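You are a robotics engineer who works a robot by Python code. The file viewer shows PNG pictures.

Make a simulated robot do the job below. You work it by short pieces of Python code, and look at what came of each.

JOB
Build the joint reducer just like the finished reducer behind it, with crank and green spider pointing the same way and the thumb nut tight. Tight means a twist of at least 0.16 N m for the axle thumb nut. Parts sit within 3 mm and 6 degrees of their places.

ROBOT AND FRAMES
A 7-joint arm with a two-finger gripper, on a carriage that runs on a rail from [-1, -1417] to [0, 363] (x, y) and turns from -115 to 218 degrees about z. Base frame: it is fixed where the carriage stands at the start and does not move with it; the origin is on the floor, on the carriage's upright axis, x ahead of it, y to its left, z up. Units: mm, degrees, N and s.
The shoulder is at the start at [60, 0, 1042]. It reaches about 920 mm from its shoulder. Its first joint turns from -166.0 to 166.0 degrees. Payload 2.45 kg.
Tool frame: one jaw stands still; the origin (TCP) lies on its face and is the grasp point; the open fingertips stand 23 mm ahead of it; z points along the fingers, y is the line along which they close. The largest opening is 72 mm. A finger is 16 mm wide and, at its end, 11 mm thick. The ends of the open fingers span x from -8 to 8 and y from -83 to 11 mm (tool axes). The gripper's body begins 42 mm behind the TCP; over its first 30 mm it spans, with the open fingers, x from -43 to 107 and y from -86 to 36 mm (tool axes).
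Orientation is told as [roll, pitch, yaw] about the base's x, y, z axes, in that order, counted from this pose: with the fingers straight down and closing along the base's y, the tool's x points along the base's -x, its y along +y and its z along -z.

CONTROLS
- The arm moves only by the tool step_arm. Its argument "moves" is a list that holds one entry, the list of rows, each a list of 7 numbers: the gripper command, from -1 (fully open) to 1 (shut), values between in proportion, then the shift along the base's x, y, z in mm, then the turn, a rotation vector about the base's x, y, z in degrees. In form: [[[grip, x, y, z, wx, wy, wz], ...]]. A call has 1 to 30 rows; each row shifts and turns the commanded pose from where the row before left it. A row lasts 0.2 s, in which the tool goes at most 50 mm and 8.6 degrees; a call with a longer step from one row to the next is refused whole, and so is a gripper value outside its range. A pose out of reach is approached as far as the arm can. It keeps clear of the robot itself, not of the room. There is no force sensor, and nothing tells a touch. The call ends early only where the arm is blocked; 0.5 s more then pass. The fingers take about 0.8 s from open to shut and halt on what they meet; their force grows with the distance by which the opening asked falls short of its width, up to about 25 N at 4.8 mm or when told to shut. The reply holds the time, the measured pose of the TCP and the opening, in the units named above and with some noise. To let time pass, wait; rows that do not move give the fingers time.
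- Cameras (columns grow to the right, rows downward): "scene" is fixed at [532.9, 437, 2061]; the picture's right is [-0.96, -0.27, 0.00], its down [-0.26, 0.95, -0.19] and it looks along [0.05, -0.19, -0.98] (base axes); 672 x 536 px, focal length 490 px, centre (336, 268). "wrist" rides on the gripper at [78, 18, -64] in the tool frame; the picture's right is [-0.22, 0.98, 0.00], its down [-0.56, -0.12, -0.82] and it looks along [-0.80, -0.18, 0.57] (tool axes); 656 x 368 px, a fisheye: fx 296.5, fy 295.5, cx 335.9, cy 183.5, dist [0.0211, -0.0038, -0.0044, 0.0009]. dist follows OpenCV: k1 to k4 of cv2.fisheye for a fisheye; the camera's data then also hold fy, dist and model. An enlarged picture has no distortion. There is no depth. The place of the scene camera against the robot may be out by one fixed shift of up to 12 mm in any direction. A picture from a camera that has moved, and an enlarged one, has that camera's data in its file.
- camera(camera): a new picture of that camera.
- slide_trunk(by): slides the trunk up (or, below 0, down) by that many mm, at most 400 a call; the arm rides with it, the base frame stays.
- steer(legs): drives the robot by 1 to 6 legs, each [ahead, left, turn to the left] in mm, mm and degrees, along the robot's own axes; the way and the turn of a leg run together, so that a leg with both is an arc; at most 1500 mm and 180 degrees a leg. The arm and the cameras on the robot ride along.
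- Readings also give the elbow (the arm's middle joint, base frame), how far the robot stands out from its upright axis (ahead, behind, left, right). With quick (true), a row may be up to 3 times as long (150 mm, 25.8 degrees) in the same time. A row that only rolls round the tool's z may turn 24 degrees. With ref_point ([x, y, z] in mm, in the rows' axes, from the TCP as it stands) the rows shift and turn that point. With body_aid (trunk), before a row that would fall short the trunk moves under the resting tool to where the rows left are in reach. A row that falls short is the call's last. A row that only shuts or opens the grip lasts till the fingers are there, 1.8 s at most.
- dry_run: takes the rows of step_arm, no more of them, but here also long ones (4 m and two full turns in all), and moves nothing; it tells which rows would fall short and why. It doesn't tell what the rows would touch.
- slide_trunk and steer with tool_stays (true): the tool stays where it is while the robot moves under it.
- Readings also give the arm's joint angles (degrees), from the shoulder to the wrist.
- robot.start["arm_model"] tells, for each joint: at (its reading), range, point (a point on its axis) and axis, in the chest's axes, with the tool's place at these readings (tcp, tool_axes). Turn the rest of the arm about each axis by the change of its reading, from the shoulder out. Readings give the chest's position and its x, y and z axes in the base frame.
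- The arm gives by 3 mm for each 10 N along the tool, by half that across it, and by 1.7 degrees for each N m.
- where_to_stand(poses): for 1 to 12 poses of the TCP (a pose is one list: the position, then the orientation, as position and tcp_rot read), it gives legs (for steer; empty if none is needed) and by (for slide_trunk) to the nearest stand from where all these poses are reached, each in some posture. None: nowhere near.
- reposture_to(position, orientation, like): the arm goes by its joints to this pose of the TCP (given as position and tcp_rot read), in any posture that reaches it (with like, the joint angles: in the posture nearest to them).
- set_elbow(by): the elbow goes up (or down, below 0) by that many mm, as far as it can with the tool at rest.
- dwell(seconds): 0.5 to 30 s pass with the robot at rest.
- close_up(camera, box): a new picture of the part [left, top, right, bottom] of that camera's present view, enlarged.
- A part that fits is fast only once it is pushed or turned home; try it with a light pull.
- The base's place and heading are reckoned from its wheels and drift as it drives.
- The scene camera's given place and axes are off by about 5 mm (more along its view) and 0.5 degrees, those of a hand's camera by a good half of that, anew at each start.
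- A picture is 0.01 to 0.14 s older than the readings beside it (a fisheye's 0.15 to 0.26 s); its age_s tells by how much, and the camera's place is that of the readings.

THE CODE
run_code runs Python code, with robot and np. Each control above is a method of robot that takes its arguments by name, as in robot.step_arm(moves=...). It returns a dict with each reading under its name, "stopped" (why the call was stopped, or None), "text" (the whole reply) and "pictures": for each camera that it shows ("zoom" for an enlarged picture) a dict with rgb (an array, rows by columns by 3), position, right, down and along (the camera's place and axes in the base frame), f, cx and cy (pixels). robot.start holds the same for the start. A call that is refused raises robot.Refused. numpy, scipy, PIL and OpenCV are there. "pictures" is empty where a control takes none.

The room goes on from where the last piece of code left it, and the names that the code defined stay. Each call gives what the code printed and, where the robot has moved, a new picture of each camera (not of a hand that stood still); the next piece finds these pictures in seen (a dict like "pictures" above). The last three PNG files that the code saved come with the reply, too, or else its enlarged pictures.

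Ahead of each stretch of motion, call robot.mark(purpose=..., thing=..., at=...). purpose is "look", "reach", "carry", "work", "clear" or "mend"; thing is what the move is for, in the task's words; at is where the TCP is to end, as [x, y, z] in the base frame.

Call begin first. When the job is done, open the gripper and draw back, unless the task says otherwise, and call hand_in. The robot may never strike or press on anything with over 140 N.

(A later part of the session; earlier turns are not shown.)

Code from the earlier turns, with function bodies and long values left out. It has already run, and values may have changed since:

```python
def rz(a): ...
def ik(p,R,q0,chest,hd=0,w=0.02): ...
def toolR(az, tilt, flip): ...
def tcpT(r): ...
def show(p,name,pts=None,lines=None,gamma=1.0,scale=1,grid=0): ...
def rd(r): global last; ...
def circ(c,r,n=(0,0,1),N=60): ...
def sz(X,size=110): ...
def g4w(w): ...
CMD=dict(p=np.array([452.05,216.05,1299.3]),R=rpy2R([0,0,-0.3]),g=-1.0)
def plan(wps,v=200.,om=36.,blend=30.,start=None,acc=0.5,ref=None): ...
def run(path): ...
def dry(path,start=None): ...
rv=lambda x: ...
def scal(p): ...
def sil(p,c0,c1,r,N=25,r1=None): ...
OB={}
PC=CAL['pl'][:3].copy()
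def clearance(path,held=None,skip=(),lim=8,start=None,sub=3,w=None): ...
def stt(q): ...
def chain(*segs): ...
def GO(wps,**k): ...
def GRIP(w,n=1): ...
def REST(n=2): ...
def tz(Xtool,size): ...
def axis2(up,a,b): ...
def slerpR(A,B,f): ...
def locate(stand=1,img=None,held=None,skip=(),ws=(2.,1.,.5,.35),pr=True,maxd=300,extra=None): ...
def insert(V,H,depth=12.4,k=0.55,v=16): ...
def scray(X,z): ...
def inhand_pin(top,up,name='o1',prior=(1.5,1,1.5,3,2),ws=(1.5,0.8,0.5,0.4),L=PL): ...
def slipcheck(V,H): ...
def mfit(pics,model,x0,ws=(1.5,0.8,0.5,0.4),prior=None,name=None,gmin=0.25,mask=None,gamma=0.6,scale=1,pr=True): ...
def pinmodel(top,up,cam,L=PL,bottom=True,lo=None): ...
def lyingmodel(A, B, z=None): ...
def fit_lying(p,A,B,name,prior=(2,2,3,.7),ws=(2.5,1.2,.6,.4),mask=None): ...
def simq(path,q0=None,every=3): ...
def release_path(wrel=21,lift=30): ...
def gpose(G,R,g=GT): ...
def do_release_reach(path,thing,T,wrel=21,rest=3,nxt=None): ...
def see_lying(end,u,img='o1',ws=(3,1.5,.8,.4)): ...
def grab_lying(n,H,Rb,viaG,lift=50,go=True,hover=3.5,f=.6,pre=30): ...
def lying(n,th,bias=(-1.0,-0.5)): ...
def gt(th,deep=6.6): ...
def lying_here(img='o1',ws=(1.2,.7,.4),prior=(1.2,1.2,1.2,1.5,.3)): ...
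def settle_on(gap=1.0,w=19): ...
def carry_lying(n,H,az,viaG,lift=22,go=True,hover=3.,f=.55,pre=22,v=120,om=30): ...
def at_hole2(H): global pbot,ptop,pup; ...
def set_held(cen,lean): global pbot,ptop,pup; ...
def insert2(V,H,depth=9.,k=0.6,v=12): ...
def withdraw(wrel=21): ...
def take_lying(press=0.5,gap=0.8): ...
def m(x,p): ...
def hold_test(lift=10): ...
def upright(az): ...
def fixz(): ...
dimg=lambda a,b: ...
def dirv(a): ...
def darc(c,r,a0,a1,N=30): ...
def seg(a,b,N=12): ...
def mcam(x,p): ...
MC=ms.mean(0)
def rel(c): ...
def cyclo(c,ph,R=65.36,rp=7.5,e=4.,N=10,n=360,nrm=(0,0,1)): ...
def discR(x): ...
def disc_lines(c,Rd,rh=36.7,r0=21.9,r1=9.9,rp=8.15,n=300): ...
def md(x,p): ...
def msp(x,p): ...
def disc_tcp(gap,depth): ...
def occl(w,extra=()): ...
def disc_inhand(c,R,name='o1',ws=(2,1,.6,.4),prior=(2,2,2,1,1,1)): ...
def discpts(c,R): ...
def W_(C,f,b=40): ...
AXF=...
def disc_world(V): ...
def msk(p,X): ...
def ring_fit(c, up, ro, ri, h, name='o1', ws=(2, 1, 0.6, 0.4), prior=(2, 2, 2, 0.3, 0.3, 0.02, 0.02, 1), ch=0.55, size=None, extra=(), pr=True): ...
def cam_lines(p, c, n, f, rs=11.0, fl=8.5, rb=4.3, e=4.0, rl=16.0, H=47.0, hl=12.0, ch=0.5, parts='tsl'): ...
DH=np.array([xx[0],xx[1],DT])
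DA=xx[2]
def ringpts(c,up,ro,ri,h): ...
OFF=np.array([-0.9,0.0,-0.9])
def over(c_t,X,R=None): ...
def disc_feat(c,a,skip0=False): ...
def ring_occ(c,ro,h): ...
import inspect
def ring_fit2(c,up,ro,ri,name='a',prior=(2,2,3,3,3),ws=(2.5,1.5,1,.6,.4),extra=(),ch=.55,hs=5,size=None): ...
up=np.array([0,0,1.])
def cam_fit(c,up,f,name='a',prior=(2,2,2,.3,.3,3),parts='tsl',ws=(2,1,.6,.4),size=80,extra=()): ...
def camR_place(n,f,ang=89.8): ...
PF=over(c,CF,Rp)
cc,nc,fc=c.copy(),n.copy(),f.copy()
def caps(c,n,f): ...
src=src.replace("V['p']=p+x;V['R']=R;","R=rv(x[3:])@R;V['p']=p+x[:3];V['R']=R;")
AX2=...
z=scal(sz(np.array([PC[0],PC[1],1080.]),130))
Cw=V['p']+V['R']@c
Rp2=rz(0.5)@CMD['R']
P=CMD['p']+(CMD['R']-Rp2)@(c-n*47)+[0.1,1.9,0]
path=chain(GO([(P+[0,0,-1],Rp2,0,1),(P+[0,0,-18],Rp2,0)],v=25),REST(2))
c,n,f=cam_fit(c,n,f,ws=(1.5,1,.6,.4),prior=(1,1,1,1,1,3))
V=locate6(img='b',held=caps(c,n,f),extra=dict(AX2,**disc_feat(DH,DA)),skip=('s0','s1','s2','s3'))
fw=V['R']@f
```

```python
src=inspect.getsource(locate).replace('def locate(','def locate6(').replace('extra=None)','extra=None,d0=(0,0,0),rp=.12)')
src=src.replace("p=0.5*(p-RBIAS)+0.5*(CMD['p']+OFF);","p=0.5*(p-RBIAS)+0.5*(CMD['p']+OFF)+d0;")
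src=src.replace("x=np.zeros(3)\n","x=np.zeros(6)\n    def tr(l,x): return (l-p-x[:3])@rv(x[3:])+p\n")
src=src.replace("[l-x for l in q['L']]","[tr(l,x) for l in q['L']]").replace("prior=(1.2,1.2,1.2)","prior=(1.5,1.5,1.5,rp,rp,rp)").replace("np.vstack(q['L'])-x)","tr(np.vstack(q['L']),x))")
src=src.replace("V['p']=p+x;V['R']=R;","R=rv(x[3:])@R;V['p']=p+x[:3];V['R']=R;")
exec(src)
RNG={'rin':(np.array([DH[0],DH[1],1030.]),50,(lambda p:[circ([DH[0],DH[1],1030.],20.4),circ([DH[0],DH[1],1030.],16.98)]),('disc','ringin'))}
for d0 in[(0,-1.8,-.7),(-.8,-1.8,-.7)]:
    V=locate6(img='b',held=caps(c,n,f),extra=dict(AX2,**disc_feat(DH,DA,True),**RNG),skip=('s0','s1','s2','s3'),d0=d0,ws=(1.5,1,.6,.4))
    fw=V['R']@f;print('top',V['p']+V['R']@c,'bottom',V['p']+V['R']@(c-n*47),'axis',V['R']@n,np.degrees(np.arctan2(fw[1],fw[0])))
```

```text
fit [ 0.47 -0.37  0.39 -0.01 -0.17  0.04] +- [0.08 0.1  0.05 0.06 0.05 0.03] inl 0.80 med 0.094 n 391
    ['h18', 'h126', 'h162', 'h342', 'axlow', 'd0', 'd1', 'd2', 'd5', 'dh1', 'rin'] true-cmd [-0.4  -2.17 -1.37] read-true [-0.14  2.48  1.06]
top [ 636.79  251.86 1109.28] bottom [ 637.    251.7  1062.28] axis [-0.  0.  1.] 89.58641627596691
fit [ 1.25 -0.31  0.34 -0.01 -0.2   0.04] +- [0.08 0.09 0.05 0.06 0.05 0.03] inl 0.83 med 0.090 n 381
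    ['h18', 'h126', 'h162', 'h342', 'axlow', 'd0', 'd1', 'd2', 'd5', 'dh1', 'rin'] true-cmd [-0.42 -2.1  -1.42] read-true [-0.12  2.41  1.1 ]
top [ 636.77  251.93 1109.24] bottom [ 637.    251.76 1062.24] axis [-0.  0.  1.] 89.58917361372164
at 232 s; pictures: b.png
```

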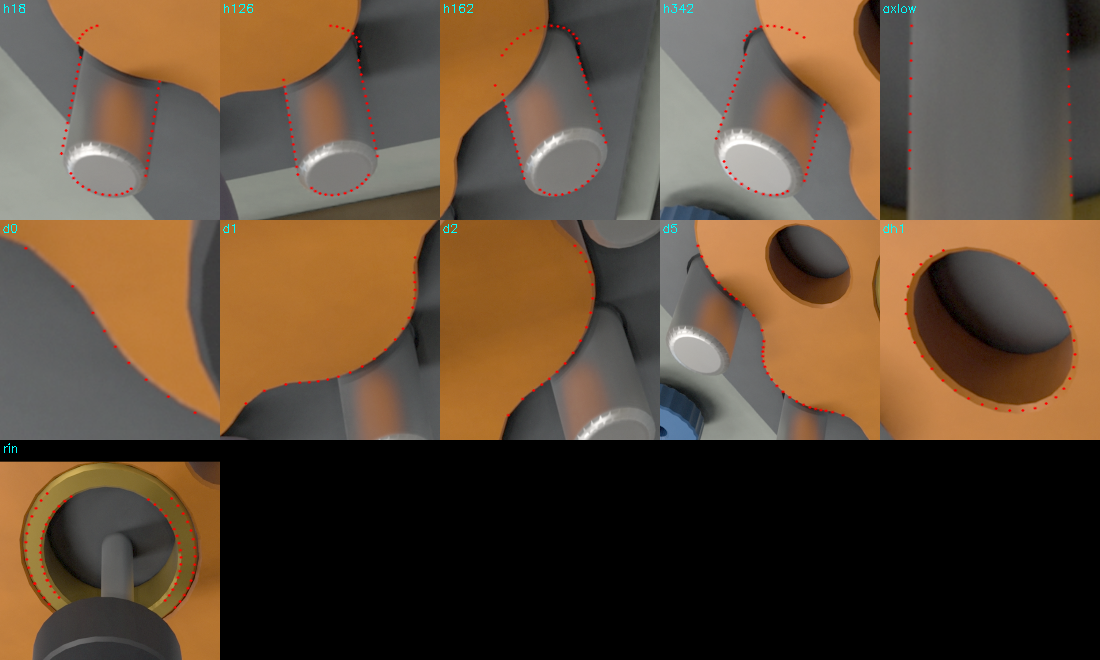

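```python
P=CMD['p']+[-0.65,-0.1,0]
run(chain(GO([(P+[0,0,-3],Rp2,0,2),(P+[0,0,-29.3],Rp2,0)],v=35),REST(2)))
c,n,f=cam_fit(c,n,f,ws=(1.5,1,.6,.4),prior=(1,1,1,1,1,3))
V=locate6(img='b',held=caps(c,n,f),extra=dict(**disc_feat(DH,DA,True),**RNG),skip=('s0','s1','s2','s3'),d0=(0.2,-2,-.4),ws=(1.5,1,.6,.4))
fw=V['R']@f;print('top',V['p']+V['R']@c,'bottom',V['p']+V['R']@(c-n*47),'lobe',V['p']+V['R']@(c-n*47-f*4),'axis',V['R']@n,np.degrees(np.arctan2(fw[1],fw[0])))
```

```text
t 233.8 pos [624.1, 250.6, 1083.0] rot [0.2, -9.7, 88.0] w 21.2 q [23.1, 39.3, 15.6, 82.1, -20.3, 72.2, -118.9] chest [-0.4, 361.1, 1099.5] stop None
   rows 9 meas-cmd [-0.69  0.79 -0.26] [-0.02  0.01 -0.07]
fit [ -4.19 -11.63   2.67  -0.12   0.05  -0.11] +- [0.1  0.07 0.1  0.13 0.15 1.02] inl 0.78 med 0.056 n 174
fit [ 0.19  0.77 -0.97 -0.17 -0.21 -0.05] +- [0.05 0.05 0.04 0.04 0.04 0.03] inl 0.76 med 0.105 n 435
    ['h18', 'h126', 'h162', 'h198', 'h306', 'h342', 'q0', 'd1', 'd2', 'd5', 'dh0', 'dh1', 'rin'] true-cmd [-0.55 -1.12 -2.49] read-true [-0.13  1.63  2.05]
top [ 636.02  252.84 1078.84] bottom [ 636.22  252.48 1031.84] lobe [ 636.18  248.48 1031.87] axis [-0.    0.01  1.  ] 89.49869944746744
at 234 s; pictures: scene, wrist, a.png, b.png
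```

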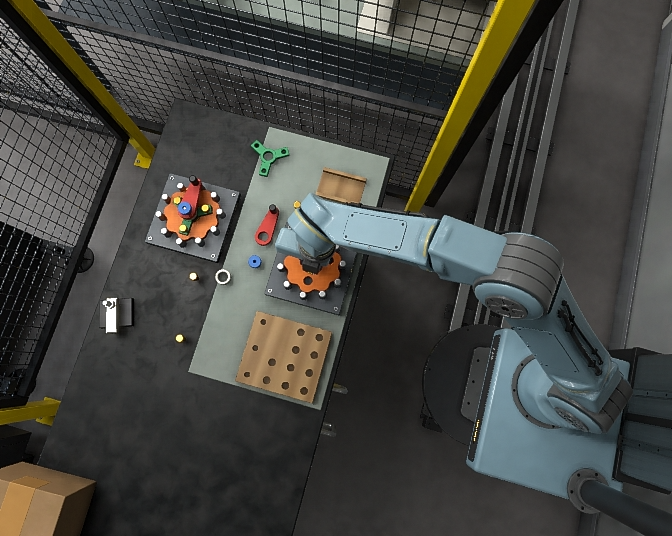

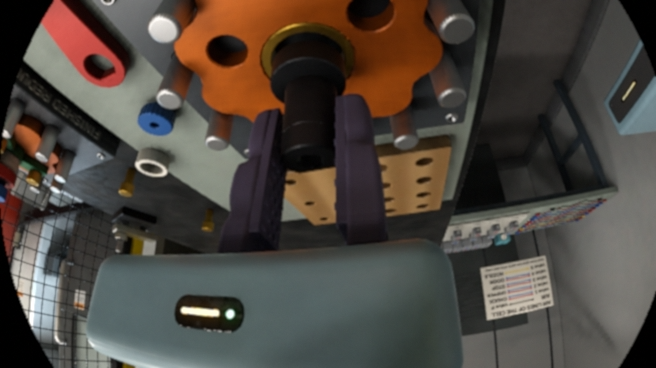

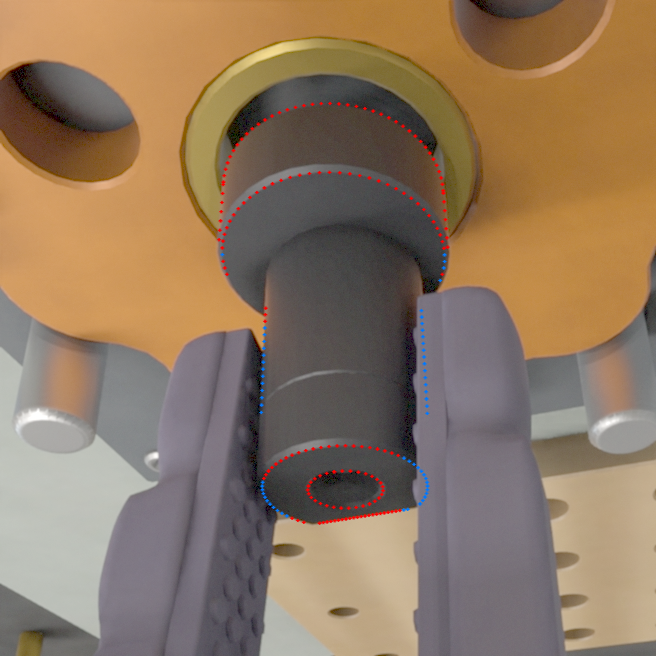

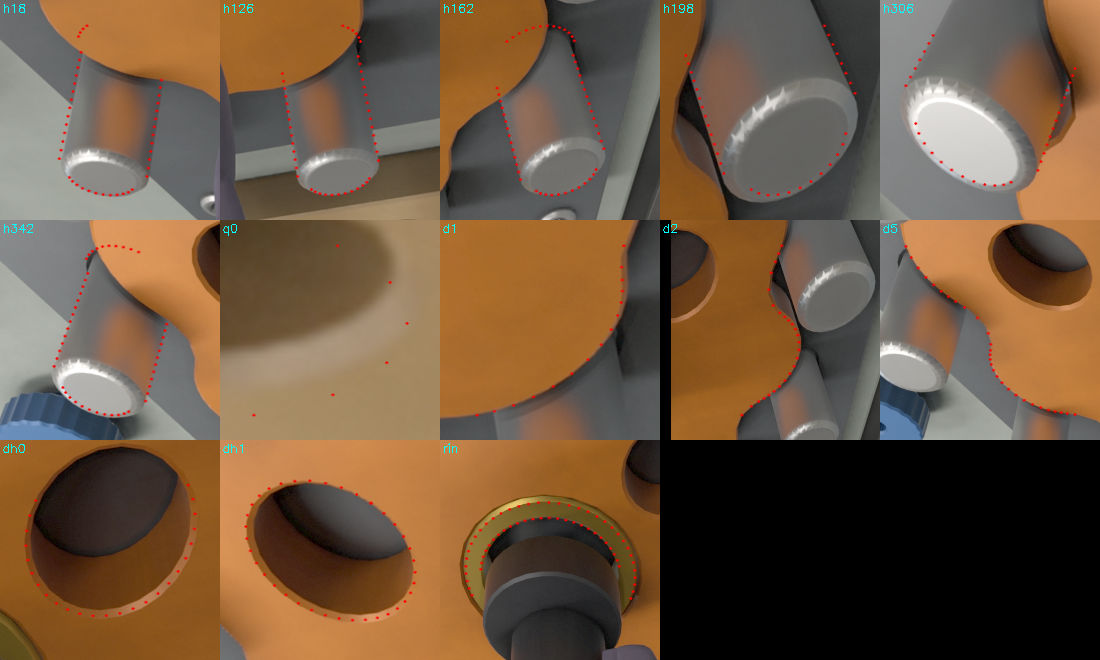

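```python
P=CMD['p']+[-0.1,-0.95,0]
run(chain(GO([(P+[0,0,-.5],Rp2,0,.5),(P+[0,0,-7.5],Rp2,0)],v=15),REST(2)))
c,n,f=cam_fit(c,n,f,ws=(1.5,1,.6,.4),prior=(1,1,1,1,1,3))
V=locate6(img='b',held=caps(c,n,f),extra=dict(**disc_feat(DH,DA,True),**RNG),skip=('s0','s1','s2','s3'),d0=(0.2,-1.5,-.6),ws=(2,1.5,1,.6,.4))
fw=V['R']@f;B=V['p']+V['R']@(c-n*47);print('top',V['p']+V['R']@c,'bottom',B,'axis',V['R']@n,np.degrees(np.arctan2(fw[1],fw[0])))
if B[2]<1026.5:
    run(chain(GO([(CMD['p']+[0,0.2,1018-B[2]-1.0],Rp2,0)],v=15),REST(2)))
    c,n,f=cam_fit(c,n,f,ws=(1.5,1,.6,.4),prior=(1,1,1,1,1,3),parts='ts')
    V=locate6(img='b',held=caps(c,n,f),extra=dict(**disc_feat(DH,DA,True)),skip=('s0','s1','s2','s3'),d0=(0.2,-1.5,-.6),ws=(2,1.5,1,.6,.4))
    fw=V['R']@f;B=V['p']+V['R']@(c-n*47);print('top',V['p']+V['R']@c,'bottom',B,'axis',V['R']@n,np.degrees(np.arctan2(fw[1],fw[0])))
```

```text
t 235.4 pos [624.3, 251.8, 1075.7] rot [0.1, -9.8, 88.0] w 21.2 q [23.2, 39.7, 15.7, 82.7, -19.9, 71.0, -118.7] chest [-0.4, 361.3, 1099.6] stop None
   rows 8 meas-cmd [-0.39  2.94 -0.06] [ 0.08 -0.09 -0.09]
fit [ -4.08 -11.56   2.54  -0.05   0.05   0.24] +- [0.1  0.07 0.1  0.14 0.14 1.03] inl 0.79 med 0.063 n 170
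fit [ 0.05  0.05 -0.26 -0.11 -0.16  0.05] +- [0.05 0.04 0.03 0.04 0.04 0.03] inl 0.78 med 0.096 n 453
    ['h18', 'h126', 'h162', 'h198', 'h306', 'h342', 'q0', 'd1', 'd2', 'd5', 'dh0', 'dh1', 'rin'] true-cmd [-0.29 -0.39 -1.9 ] read-true [0.4  2.8  1.61]
top [ 636.11  252.53 1072.06] bottom [ 636.28  252.21 1025.06] axis [-0.    0.01  1.  ] 89.84306838219166
t 237.1 pos [623.7, 251.7, 1067.5] rot [0.1, -9.8, 87.9] w 21.2 q [23.1, 40.2, 15.6, 83.0, -19.8, 70.0, -118.2] chest [-0.5, 361.2, 1099.6] stop None
   rows 8 meas-cmd [-0.99  2.64 -0.2 ] [ 0.08 -0.09 -0.19]
fit [ -4.11 -11.62   2.55   0.03  -0.18   0.17] +- [0.41 0.17 0.36 0.27 0.26 1.24] inl 0.78 med 0.055 n 79
fit [ 0.54 -0.13  0.27  0.15 -0.15 -0.07] +- [0.04 0.03 0.03 0.04 0.04 0.03] inl 0.76 med 0.112 n 425
    ['h18', 'h126', 'h162', 'h198', 'h306', 'h342', 'q0', 'd1', 'd2', 'd5', 'dh0', 'dh1'] true-cmd [-0.05 -0.75 -1.14] read-true [-0.32  2.8   1.32]
top [ 636.42  252.37 1064.75] bottom [ 636.67  252.21 1017.75] axis [-0.01  0.    1.  ] 89.8563495294356
at 237 s; pictures: scene, wrist, a.png, b.png
```

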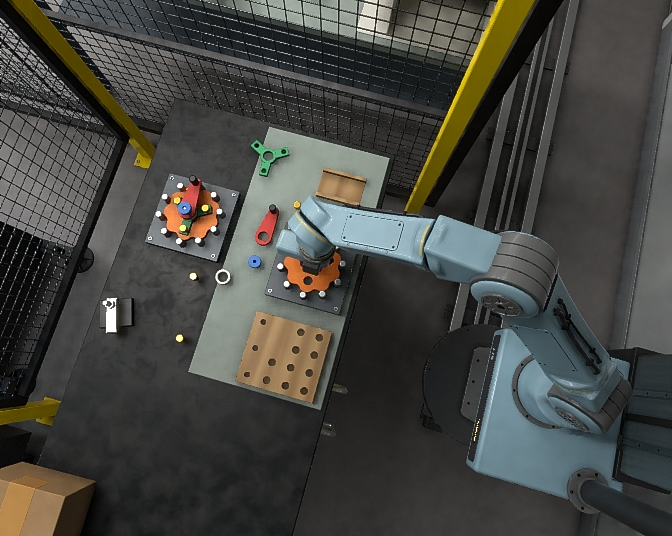

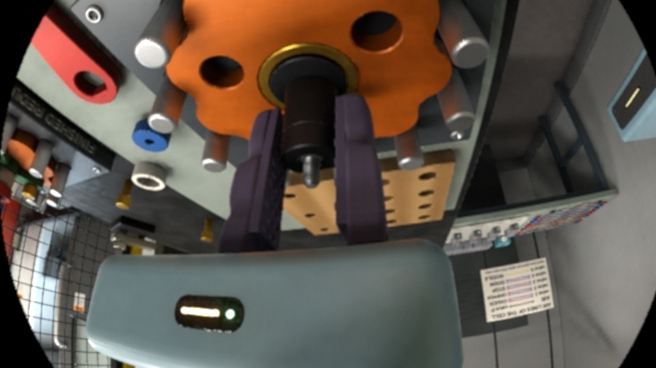

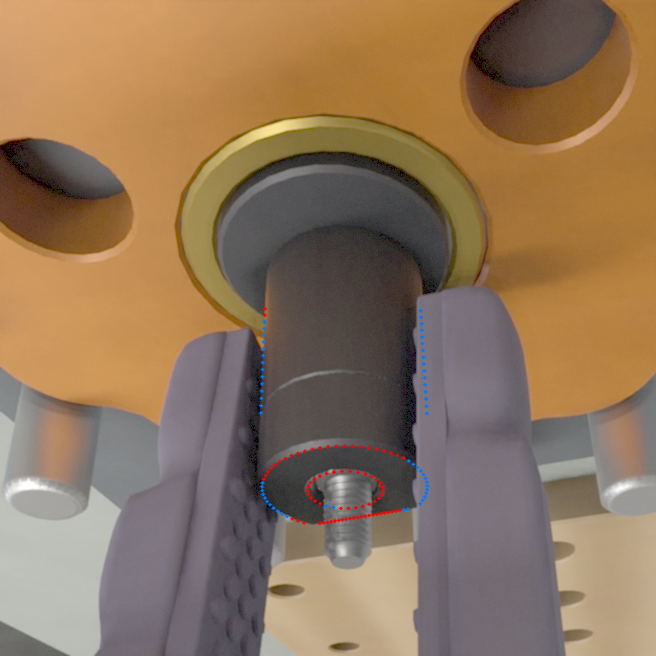

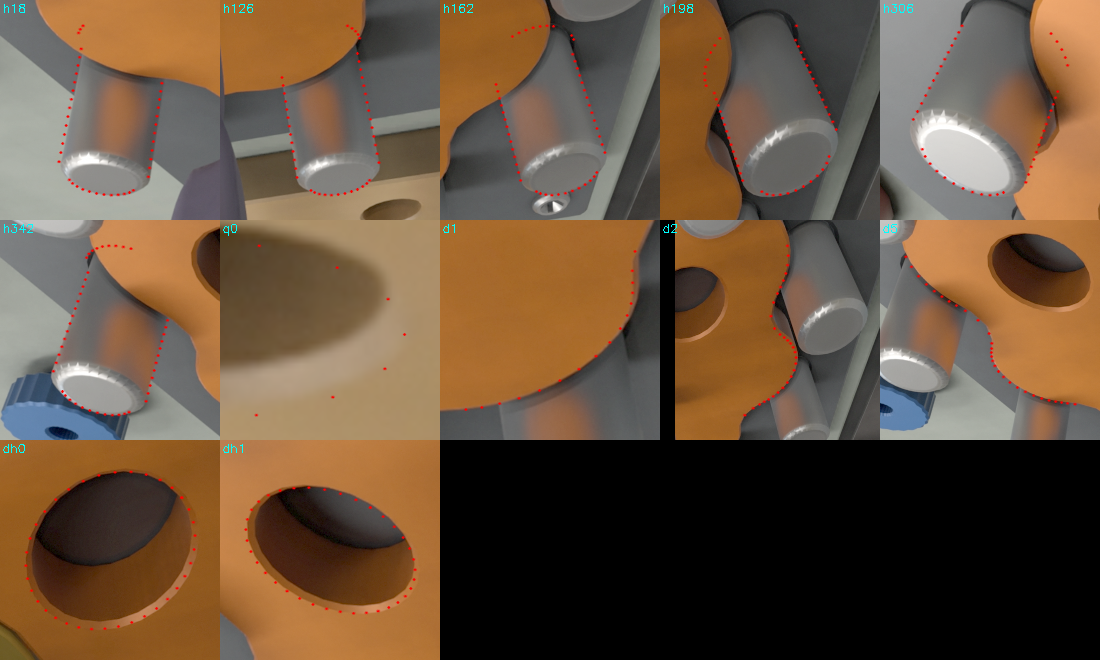

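```python
OB['camin']=('c',PC[:2].copy(),11.2,1018.,1065.)
z=scal(sz(np.array([804.75,27.75,1008.]),150))
xs=mfit(z,msp,[804.75,27.75,91.5,17,12,36.75,5.9,9.5,46.5],name='a',gamma=.7)
SPC=np.array([xs[0],xs[1],1008.]);SPA=xs[2]+120
for yc in(0,40,80,130):
    for tl in(6,8,10,12):
        Rs=toolR(SPA-180,tl,0);G=SPC+dirv(SPA)*26+[0,0,-4];P=G-Rs@np.array([0,-11,19.])
        q,e,er=ik(P+[0,0,25],Rs,np.array([0,55,0,55,-15,75,-40.]),np.array([0,yc,1100.]),w=0.05);print(yc,tl,q.round(0),round(e,1))
```

```text
fit [804.75  27.85  91.47  17.33  12.14  36.96   6.19   9.49  46.48] +- [0.02 0.02 0.04 0.02 0.02 0.05 0.04 0.03 0.06] inl 0.80 med 0.060 n 288
0 6 [ -1.  61.   0.  41. -22.  86. -56.] 0.0
0 8 [ -0.  60.   1.  45. -20.  81. -55.] 0.0
0 10 [  0.  58.   3.  48. -18.  77. -54.] 0.0
0 12 [  1.  57.   4.  51. -17.  73. -53.] 0.0
40 6 [  2.  61.   0.  41. -22.  86. -60.] 0.1
40 8 [  3.  60.   2.  44. -20.  82. -58.] 0.0
40 10 [  4.  58.   3.  48. -18.  78. -57.] 0.0
40 12 [  5.  57.   4.  51. -17.  73. -56.] 0.0
80 6 [  6.  62.   0.  39. -22.  88. -63.] 0.1
80 8 [  6.  61.   2.  43. -20.  83. -62.] 0.0
80 10 [  7.  59.   3.  46. -19.  79. -61.] 0.0
80 12 [  8.  58.   4.  49. -17.  75. -60.] 0.0
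130 6 [  9.  64.  -0.  35. -23.  91. -69.] 0.1
130 8 [ 10.  63.   1.  39. -21.  87. -67.] 0.1
130 10 [ 11.  61.   3.  42. -19.  82. -66.] 0.0
130 12 [ 12.  60.   4.  45. -17.  78. -65.] 0.0
at 237 s; pictures: a.png
```

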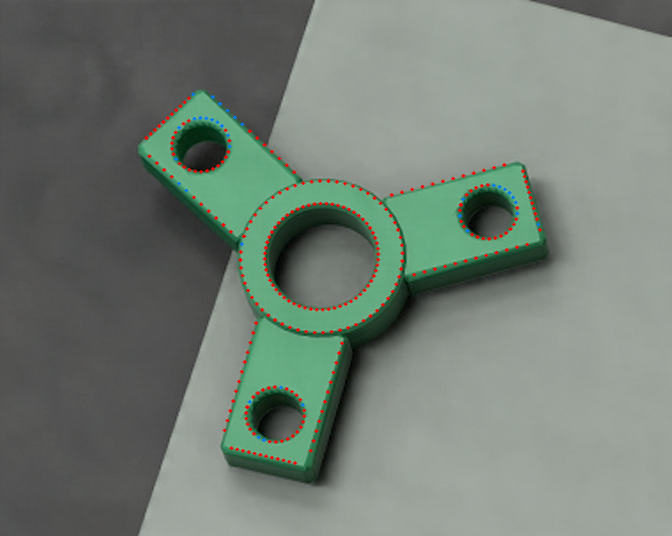

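```python
Rs=toolR(SPA-180,8,0);G=SPC+dirv(SPA)*26+[0,0,-4]
PS=G-Rs@np.array([0,-12.5,19.5])-OFF;print(PS)
DY=-261.
p0=CMD['p'].copy();R0_=CMD['R'];ey=R0_[:,1]
PD=PS+[0,-DY,0];PD[2]=1076
st=dict(CMD);st['g']=g4w(32)
path=plan([(p0+ey*2+[0,0,6],R0_,32,3),(p0+ey*3+[0,0,44],R0_,32,10),(np.array([690,262,1112.]),slerpR(R0_,Rs,.45),32,40),(PD,Rs,32)],v=150,om=36,start=st)
clearance(path,start=st,lim=12);simq(path)
clearance([(PD+[0,DY*k/10,0],Rs,g4w(32)) for k in range(11)],start=stt(path[-1]),lim=25)
dry(path)
```

```text
[ 774.63   23.52 1024.21]
clear(12 rows): {'ffix-camin': (0.7, 0), 'ffix-axle': (6.6, 2), 'fmov-camin': (7.1, 1)}
[[   0   24   40   16   83  -20   71 -119    0]
 [   3   20   40   13   75  -21   78 -111    0]
 [   6   14   47    7   62  -20   81  -91    0]
 [   9    8   57    1   45  -20   87  -71    0]
 [  11    7   61   -1   38  -21   90  -67    0]]
clear(11 rows): {'ffix-knob': (15.9, 6)}
dry: every row is in reach
at 237 s; pictures: scene, wrist
```

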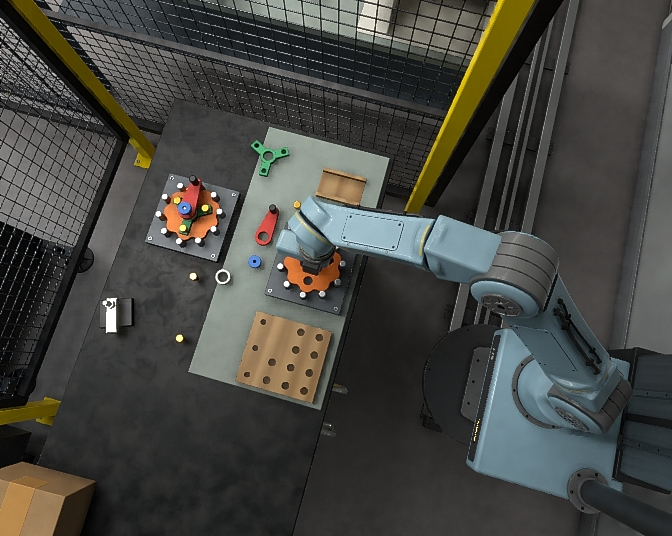

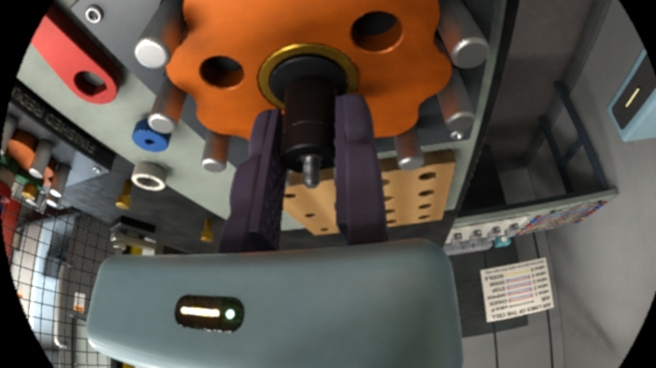

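```python
path=plan([(p0+ey*2.5+[0,0,3],R0_,32,2),(p0+ey*3+[0,0,44],R0_,32,10),(np.array([690,262,1112.]),slerpR(R0_,Rs,.45),32,40),(PD,Rs,32)],v=150,om=36,start=st,acc=.6)
do_release_reach(path,'black cam',PS,wrel=32,rest=1,nxt='green spider')
b0=np.array(last['robot x, y, heading']);print(b0)
r=rd(robot.steer(legs=[[0,DY,0]]));print(r['text'])
b1=np.array(r['robot x, y, heading'])
print(b1-b0,tcpT(r)[0]-CMD['p'])
```

```text
t 237.8 pos [623.7, 249.5, 1067.4] rot [0.1, -9.8, 87.9] w 32.7 q [23.2, 40.2, 15.6, 83.2, -19.7, 69.7, -118.3] chest [-0.5, 360.9, 1099.6] stop None
   rows 1 meas-cmd [-0.99  0.44 -0.3 ] [ 0.08 -0.09 -0.19]
t 240.8 pos [773.6, 286.3, 1076.4] rot [-0.1, -7.7, 31.4] w 32.7 q [6.6, 60.2, -0.8, 38.5, -20.7, 89.4, -66.3] chest [-0.5, 360.8, 1099.6] stop None
   rows 14 meas-cmd [-1.03  1.78  0.4 ] [-0.24  0.2  -0.09]
[ -2.3 361.5  -0.3]
t 243.0 pos [774.1, 27.4, 1076.0] rot [-0.1, -7.9, 31.8] w 32.7 q [6.7, 60.3, -0.8, 38.4, -20.7, 89.6, -66.4] chest [-0.4, 100.6, 1099.7] stop None
t: 243.0
position: [774.1, 27.4, 1076.0]
tcp_rot: [-0.1, -7.9, 31.8]
width: 32.7
joint angles: [6.7, 60.3, -0.8, 38.4, -20.7, 89.6, -66.4]
elbow: [429.8, 58.0, 1268.7]
trunk travel left (down, up): [-582.0, 8.0]
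robot x, y, heading: [-0.7, 97.4, -0.2]
stands out: [829.0, 228.0, 473.0, 1727.0]
chest position: [-0.4, 100.6, 1099.7]
chest axes: [[1.0, -0.0013, 0.0], [0.0013, 1.0, 0.0], [0.0, 0.0, 1.0]]
[   1.6 -264.1    0.1] [  -0.53 -257.12    0.  ]
at 243 s; pictures: scene, wrist
```

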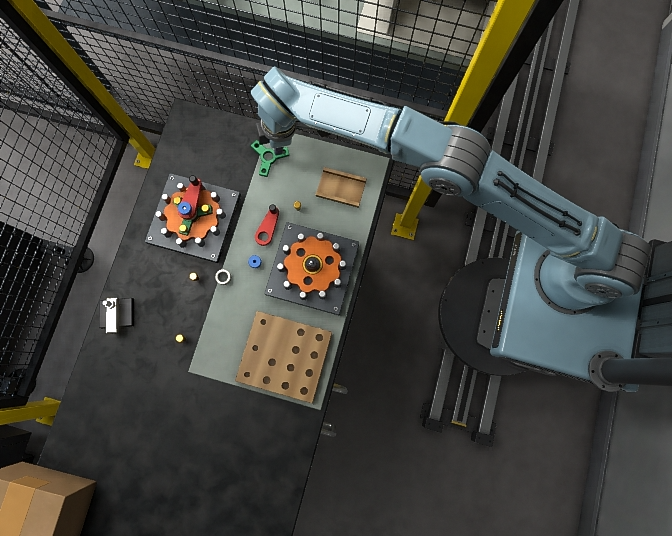

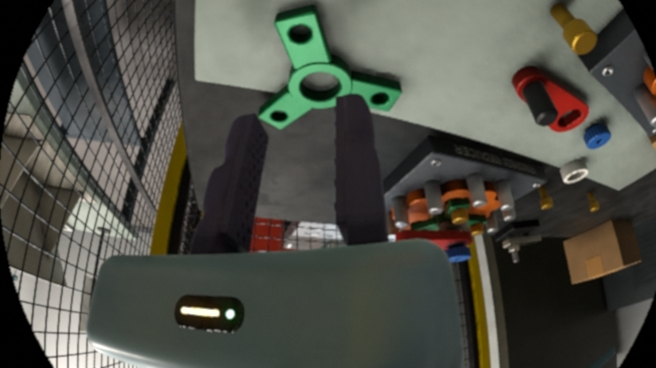

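```python
CMD['p']=np.array([775.0,26.6,1076.]);CMD['R']=rz(.22)@Rs
def simq(path,q0=None,every=3,ch=None):
    q=np.array(q0 if q0 is not None else last['joint angles'],float);ch=np.array(last['chest position'] if ch is None else ch,float);out=[]
    for i,(p,R,g) in enumerate(path):
        q,e,er=ik(p,R,q,ch,w=0.05)
        if i%every==0 or i==len(path)-1:out.append(np.r_[i,q,e].round(0))
    print(np.array(out,int));return q
ct=CMD['R'].T@(SPC-CMD['p']-OFF);print(ct)
z=tz(ct,120);show(z,'a',gamma=.7)
z1=scal(sz(np.array([PC[0],PC[1],1030.]),180));show(z1,'b',gamma=.6,lines=cam_lines(z1,np.array([PC[0],PC[1],1065.]),up,dirv(89.8),fl=8,parts='t'))
z2=scal(sz(np.array([MC[0],MC[1],1030.]),150));show(z2,'c',gamma=.7)
```

```text
[-17.13 -15.04  70.17]
at 243 s; pictures: a.png, b.png, c.png
```

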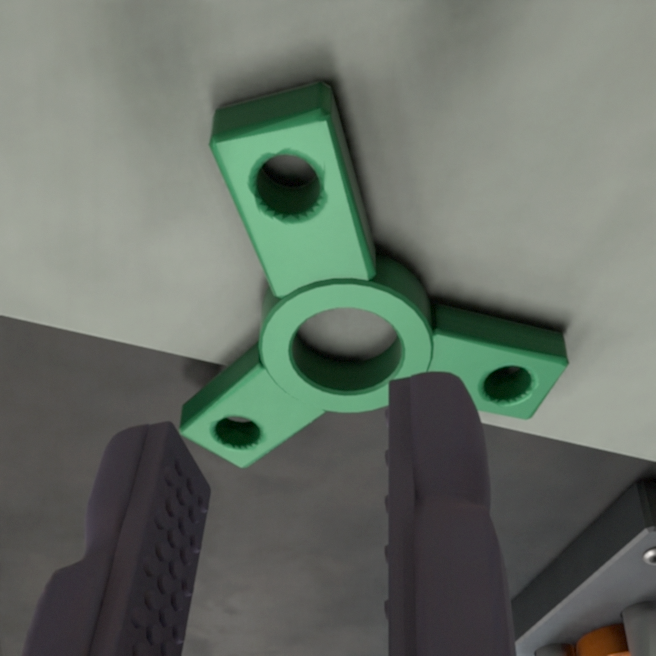

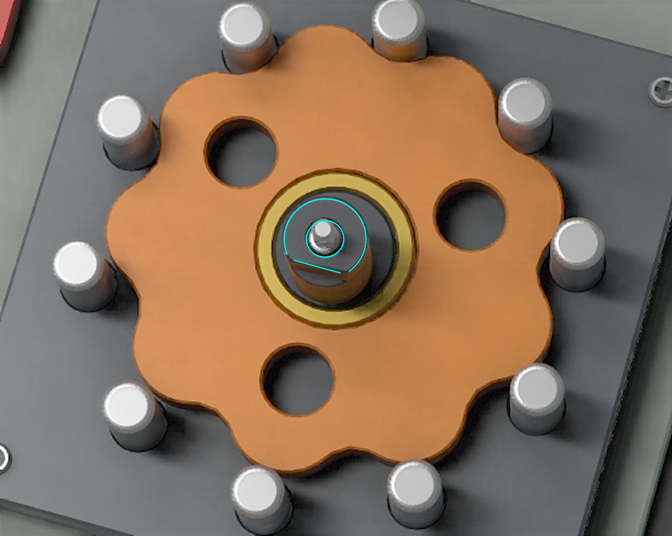

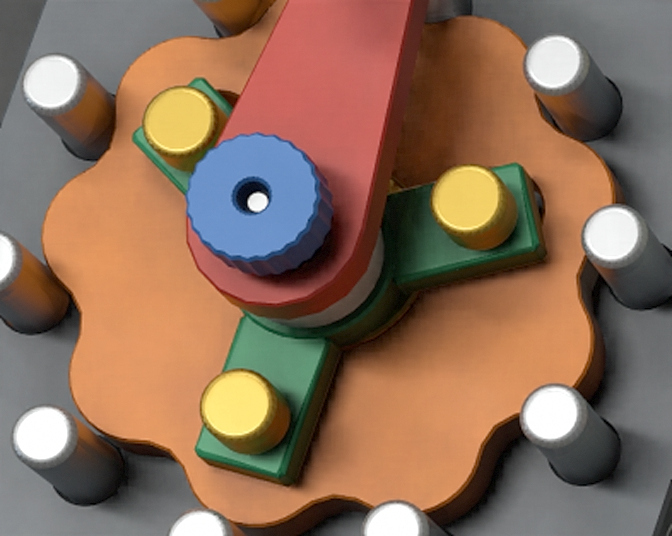

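```python
def sp_lines(p,c,n,f,hh=1.5,ro=17.3,ri=12.1,rh=36.85,hr=6.1,hw=9.3,L=46.4,T=8.,W=10.,arms=(0,120,240),bot=True):
    # c: centre at the level of the arms' top faces; f: direction of the gripped arm
    o=[circ(c+n*hh,ro,n,N=70),circ(c+n*hh,ri,n,N=50)];s0=np.cross(n,f);cam=np.array(p['position'])
    for a in arms:
        ff=f*np.cos(np.radians(a))+s0*np.sin(np.radians(a));s=np.cross(n,ff)
        o+=[circ(c+ff*rh,hr,n,N=24),seg(c+ff*19+s*hw,c+ff*43+s*hw,16),seg(c+ff*19-s*hw,c+ff*43-s*hw,16),seg(c+ff*L-s*7,c+ff*L+s*7,10)]
        if bot and a==0:
            o+=[seg(c+ff*(L+.7)-n*(T-.7)-s*7,c+ff*(L+.7)-n*(T-.7)+s*7,10)]
    return o
Rn=CMD['R'];upt=Rn.T@up;ft=Rn.T@dirv(SPA)
def ax3(up_,f_,x):
    n=axis2(up_,x[0],x[1]);ff=rv(n*x[2])@f_;ff=ff-n*(ff@n);return n,ff/np.linalg.norm(ff)
show(z,'b',gamma=.7,lines=sp_lines(z,ct,upt,ft))
x=mfit(z,lambda x,p:sp_lines(p,x[:3],*ax3(upt,ft,x[3:6]),*x[6:]),np.r_[ct,0,0,0,1.5,17.3,12.1,36.85,6.1,9.3,46.4,8.],ws=(4,3,2,1,.6,.4),prior=(3,3,3,.3,.3,2,1,.1,.1,.05,.3,.3,.3,1),name='a',mask=occl(last['width']),gamma=.7)
```

```text
fit [-18.43 -14.11  68.78  -0.27   0.37   0.49   0.9   17.36  12.05  36.84   5.73   9.39  46.58   9.71] +- [0.18 0.06 0.26 0.11 0.07 0.06 0.06 0.04 0.03 0.04 0.04 0.04 0.09 0.15] inl 0.81 med 0.060 n 257
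at 243 s; pictures: b.png, a.png
```

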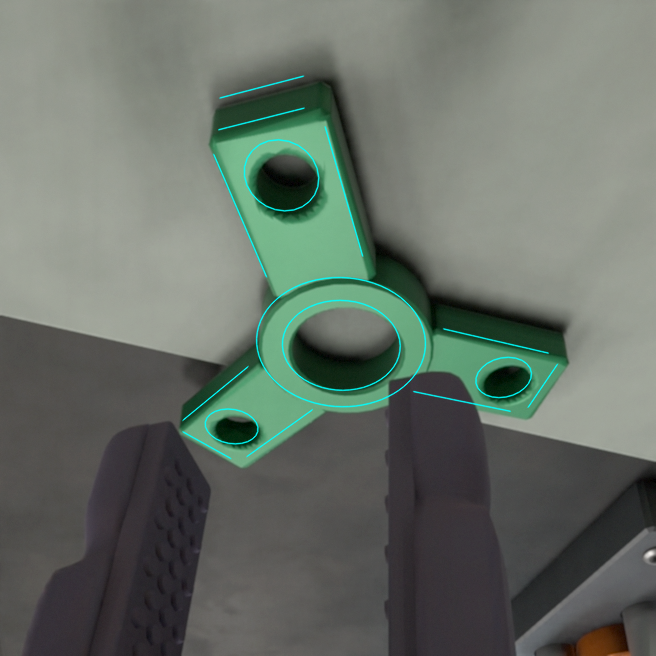

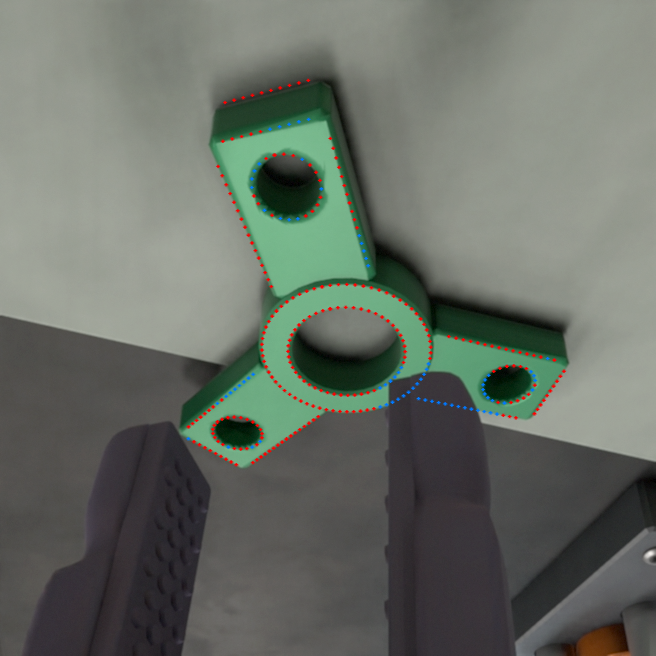

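```python
SPD=x[6:].copy();SPD[0]=0.95;print(SPD)
def sp_fit(c,n,f,name='a',prior=(2,2,2,.3,.3,1.5),ws=(2,1.2,.7,.4),extra=(),bot=True,size=125):
    z=tz(c+f*8,size)
    x=mfit(z,lambda x,p:sp_lines(p,x[:3],*ax3(n,f,x[3:6]),*SPD,bot=bot),np.r_[c,0,0,0],ws=ws,prior=prior,name=name,mask=occl(last['width'],extra),gamma=.7)
    return (x[:3],)+ax3(n,f,x[3:6])
c=x[:3];n,f=ax3(upt,ft,x[3:6]);fw=Rn@f;ya=np.degrees(np.arctan2(fw[1],fw[0]))%360;print(ya)
Rs2=toolR(ya-180,8,0)
Gw=CMD['p']+Rn@(c+f*26.5-n*9.7)          # mat point under the grip, in the commanded frame
PS=Gw-Rs2@np.array([0,-12.6,26.6]);print(PS)
path=chain(GO([(PS+[0,0,12],Rs2,32)],v=90),REST(3))
robot.mark(purpose='reach',thing='green spider',at=[float(v) for v in PS])
run(path)
upt=Rs2.T@up;ft=Rs2.T@dirv(ya)
c,n,f=sp_fit(Rs2.T@(Gw+up*9.7-dirv(ya)*26.5-CMD['p']),upt,ft,ws=(3,2,1.2,.7,.4))
print('mat point under grip in tool frame',c+f*26.5-n*9.7)
```

```text
[ 0.95 17.36 12.05 36.84  5.73  9.39 46.58  9.71]
211.9641528692906
[ 773.72   23.94 1027.22]
t 244.6 pos [771.1, 26.3, 1037.9] rot [-0.1, -7.9, 31.8] w 32.7 q [7.1, 60.9, 0.0, 43.7, -18.4, 82.0, -64.0] chest [-0.7, 100.6, 1099.7] stop None
   rows 8 meas-cmd [-2.62  2.36 -1.32] [-0.14  0.03 -0.18]
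fit [-27.04 -12.25  32.12   0.01   0.28   0.15] +- [0.13 0.05 0.13 0.1  0.06 0.07] inl 0.73 med 0.093 n 223
mat point under grip in tool frame [  0.55 -12.27  38.04]
at 245 s; pictures: scene, wrist, a.png
```

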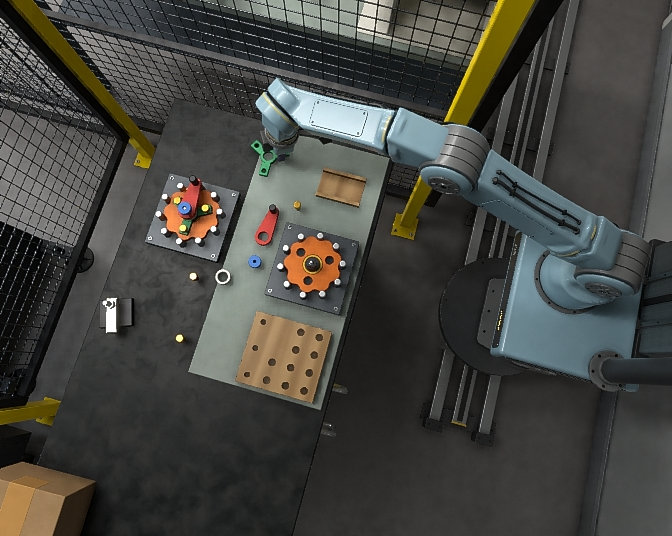

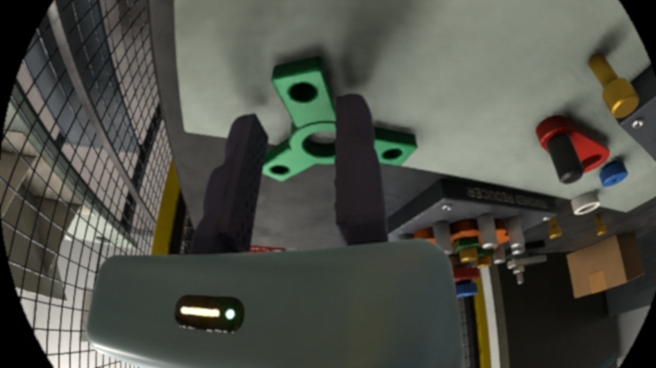

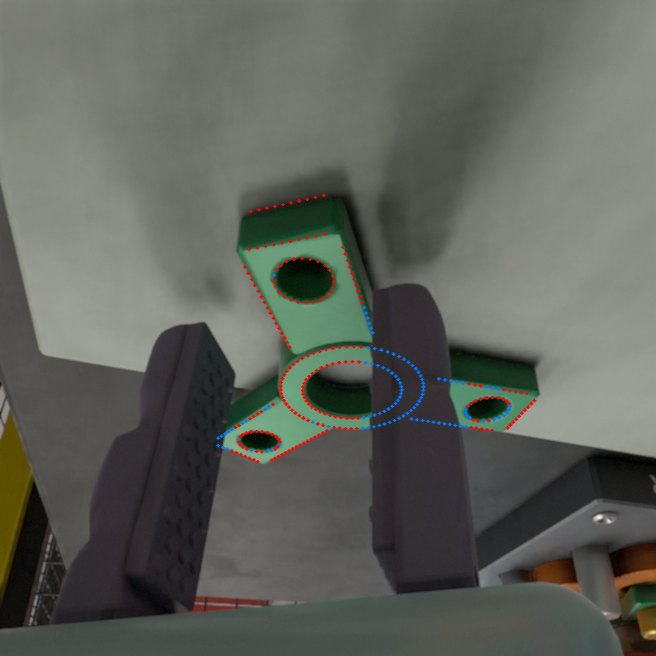

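```python
d=(c+f*26.5-n*9.7)-np.array([0,-12.3,26.4]);PS=CMD['p']+Rs2@d;print(PS-CMD['p'])
run(chain(GO([(PS,Rs2,32)],v=40),REST(1),GRIP(0),REST(1)))
c,n,f=sp_fit(c-d+[0,1.6,0],n,f,ws=(2,1.2,.7,.4),prior=(1.5,1.5,1.5,.7,.7,1.5))
print('mat point under grip in tool frame',c+f*26.5-n*9.7,Rs2@n)
```

```text
[  0.89   0.6  -11.6 ]
t 246.5 pos [772.4, 27.2, 1027.7] rot [-0.1, -7.9, 32.2] w 19.3 q [7.1, 61.5, 0.3, 44.3, -18.0, 80.5, -63.7] chest [-0.7, 100.6, 1099.7] stop None
   rows 7 meas-cmd [-2.21  2.67  0.08] [-0.14  0.03  0.22]
fit [-27.82 -10.38  21.18  -0.6   -0.32  -0.49] +- [0.16 0.06 0.15 0.11 0.09 0.08] inl 0.67 med 0.095 n 162
mat point under grip in tool frame [ -0.17 -10.23  26.82] [0.01 0.01 1.  ]
at 247 s; pictures: scene, wrist, a.png
```

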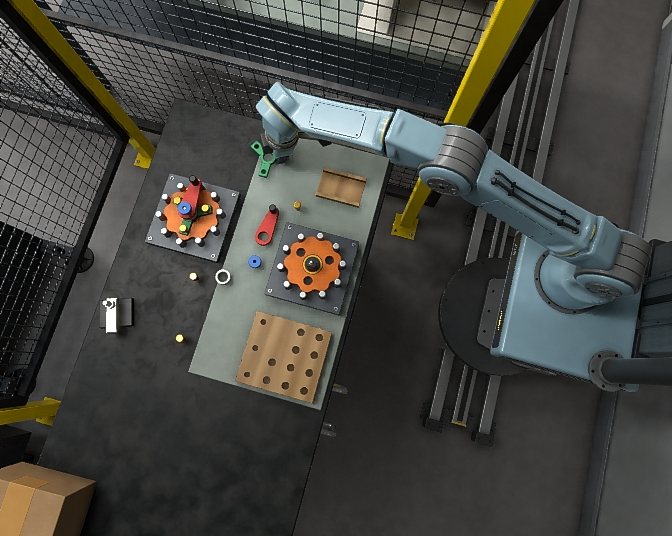

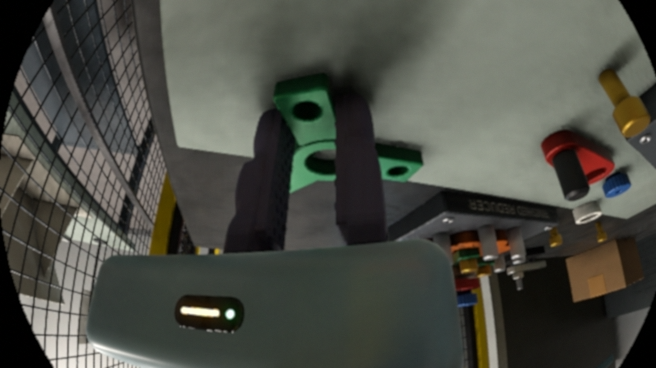

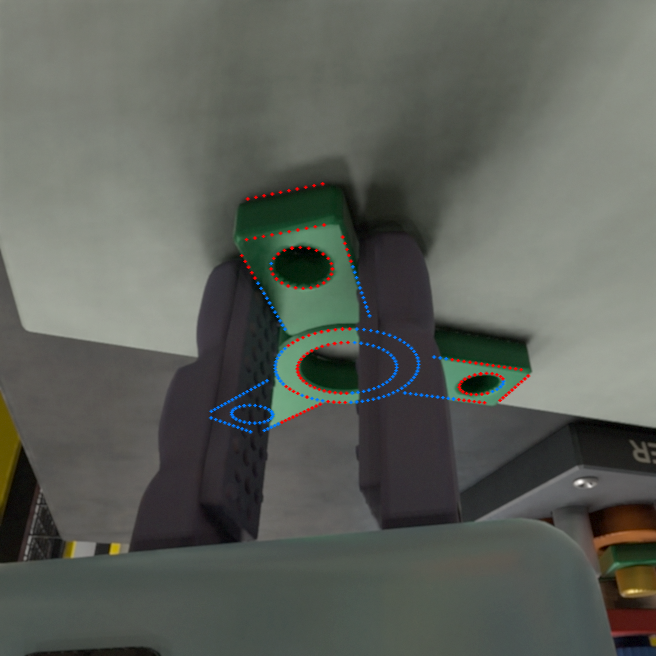

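```python
cs,ns,fs_=c.copy(),upt.copy(),f.copy()
SPtrue=np.array([804.1,28.8,1009.7])
OFF2=SPtrue-(CMD['p']+Rs2@(c-[0,1.9,0]));print('true-cmd',OFF2)
def Rplace(n,f,ang):
    f=f-n*(f@n);f=f/np.linalg.norm(f)
    A=np.stack([f,np.cross(n,f),n],1);B=np.stack([dirv(ang),np.cross(up,dirv(ang)),up],1);return B@A.T
Rsp=Rplace(ns,fs_,209.8)
SF=np.array([PC[0],PC[1],1040.2]);PF=SF-Rsp@cs-OFF2;print(PF)
def spheld(c,n,f):
    s0=np.cross(n,f);o=[circ(c-n*h,r_,n,N=24) for h in(-1,9.7) for r_ in(18,11.5)]
    for a in(0,120,240):
        ff=f*np.cos(np.radians(a))+s0*np.sin(np.radians(a));s=np.cross(n,ff)
        o+=[seg(c+ff*18+s*k-n*h,c+ff*47.3+s*k-n*h,8) for k in(-10,0,10) for h in(0,9.7)]
    return np.vstack(o)
held=spheld(cs,ns,fs_);OB.pop('spider',None)
p0=CMD['p'].copy()
W1=p0+[0,0,18];W2=np.array([705,125,1092.]);W3=PF+[4,-6,54];W4=PF+[0,0,38]
full=chain(GO([(W1,Rs2,0,12),(W2,Rsp,0,40),(W3,Rsp,0,8),(W4,Rsp,0)],v=55,acc=.6))
clearance(full,held=held,w=20,lim=12);simq(full,every=6)
robot.mark(purpose='carry',thing='green spider',at=[float(v) for v in PF])
run(chain(GO([(W1,Rs2,0,12),(W1*.65+W2*.35,slerpR(Rs2,Rsp,.35),0)],v=48,acc=.6),REST(2)))
c,n,f=sp_fit(cs,ns,fs_,ws=(2,1.2,.7,.4),prior=(1.5,1.5,1.5,1.5,1.5,1.5))
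print(c+f*26.5-n*9.7,CMD['R']@n)
```

```text
true-cmd [-2.89 -1.46 -0.82]
[ 607.37  246.98 1058.12]
clear(32 rows): {'held-mat': (1.2, 0), 'held-axle': (2.7, 29), 'ffix-mat': (2.8, 0), 'fmov-mat': (2.8, 0), 'held-camin': (4.3, 31), 'held-table': (6.8, 0), 'ffix-table': (8.4, 0), 'fmov-table': (8.4, 0), 'fmov-camin': (11.0, 31), 'ffix-camin': (11.1, 31), 'held-knob': (11.9, 9)}
[[  0   7  62   0  43 -18  82 -64   0]
 [  6   5  55   0  53 -17  78 -60   0]
 [ 12   1  47   0  66 -15  72 -53   0]
 [ 18  -4  40   0  76 -14  67 -46   0]
 [ 24 -10  35   0  84 -13  62 -39   0]
 [ 30 -14  32   0  90 -12  58 -33   0]
 [ 31 -14  33   0  91 -12  57 -33   0]]
t 249.0 pos [747.4, 60.0, 1063.8] rot [-0.3, -7.7, 31.7] w 19.3 q [4.5, 53.7, 0.3, 54.8, -17.0, 76.9, -59.5] chest [-0.6, 100.6, 1099.7] stop None
   rows 12 meas-cmd [-2.85  0.3   1.95] [-0.41  0.1   0.33]
fit [-28.57 -10.64  21.77  -0.05   0.35  -0.13] +- [0.19 0.06 0.17 0.11 0.08 0.08] inl 0.80 med 0.062 n 147
[ -0.98 -10.36  27.66] [ 0. -0.  1.]
at 249 s; pictures: scene, wrist, a.png
```

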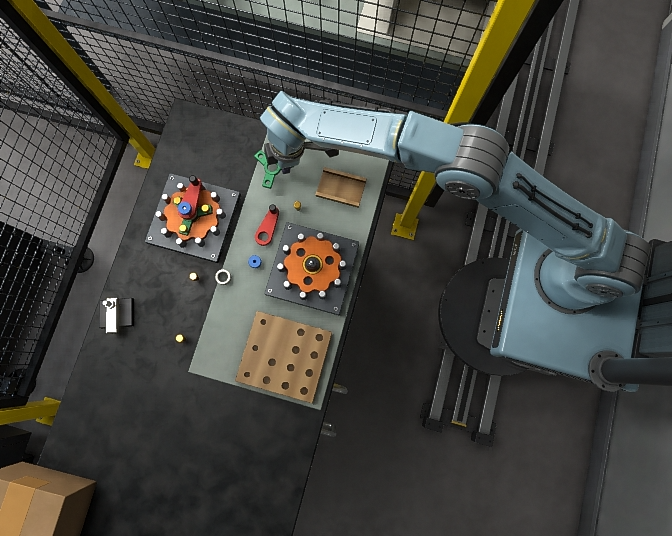

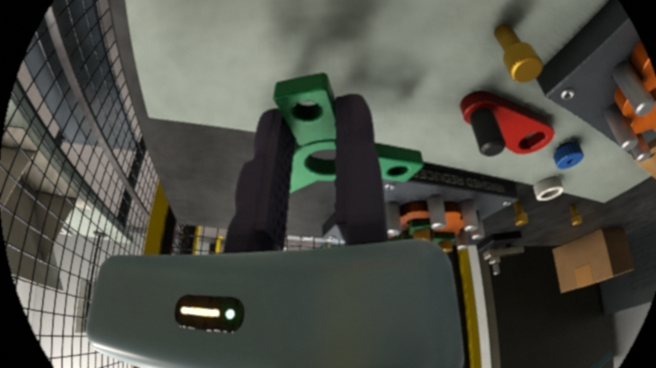

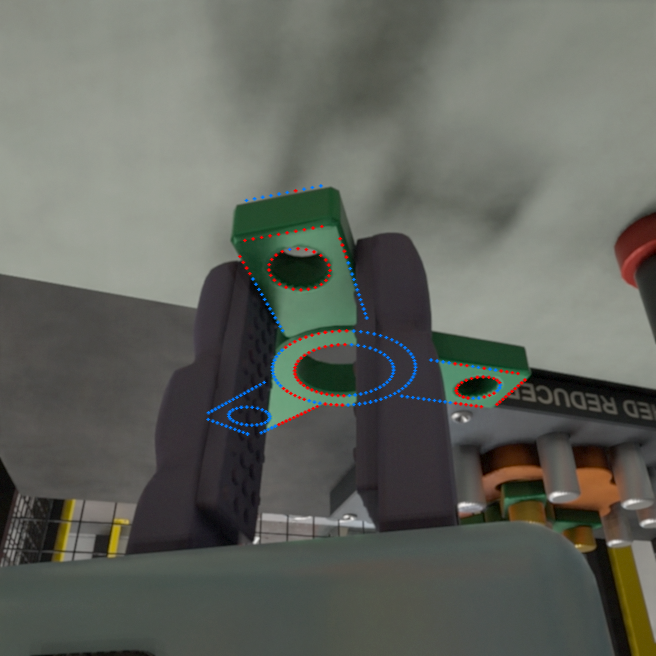

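```python
W3=PF+[2,-3,58];W4=PF+[0,0,38.5]
p2=chain(GO([(W2,Rsp,0,40),(W3,Rsp,0,8),(W4,Rsp,0)],v=54,acc=.6),REST(2))
clearance(p2,held=held,w=20,lim=10)
run(p2)
c,n,f=sp_fit(cs,ns,fs_,ws=(2,1.2,.7,.4),prior=(1.5,1.5,1.5,1.5,1.5,1.5),bot=False)
print(c+f*26.5-n*9.7,CMD['R']@n)
z1=scal(sz(np.array([PC[0],PC[1],1070.]),160));show(z1,'b',gamma=.6)
```

```text
clear(29 rows): {'held-axle': (4.0, 24), 'held-camin': (4.8, 26)}
t 254.9 pos [606.4, 247.8, 1097.8] rot [-0.2, -7.8, 30.1] w 19.3 q [-14.6, 32.5, 0.1, 90.6, -12.9, 57.7, -32.4] chest [-0.6, 100.6, 1099.7] stop None
   rows 29 meas-cmd [-0.97  0.82  1.18] [-0.27  0.07 -0.07]
fit [-27.78 -10.3   21.17  -0.43  -0.27   0.14] +- [0.21 0.07 0.18 0.13 0.09 0.09] inl 0.72 med 0.128 n 155
[ -0.14 -10.25  26.88] [0.   0.01 1.  ]
at 255 s; pictures: scene, wrist, a.png, b.png
```

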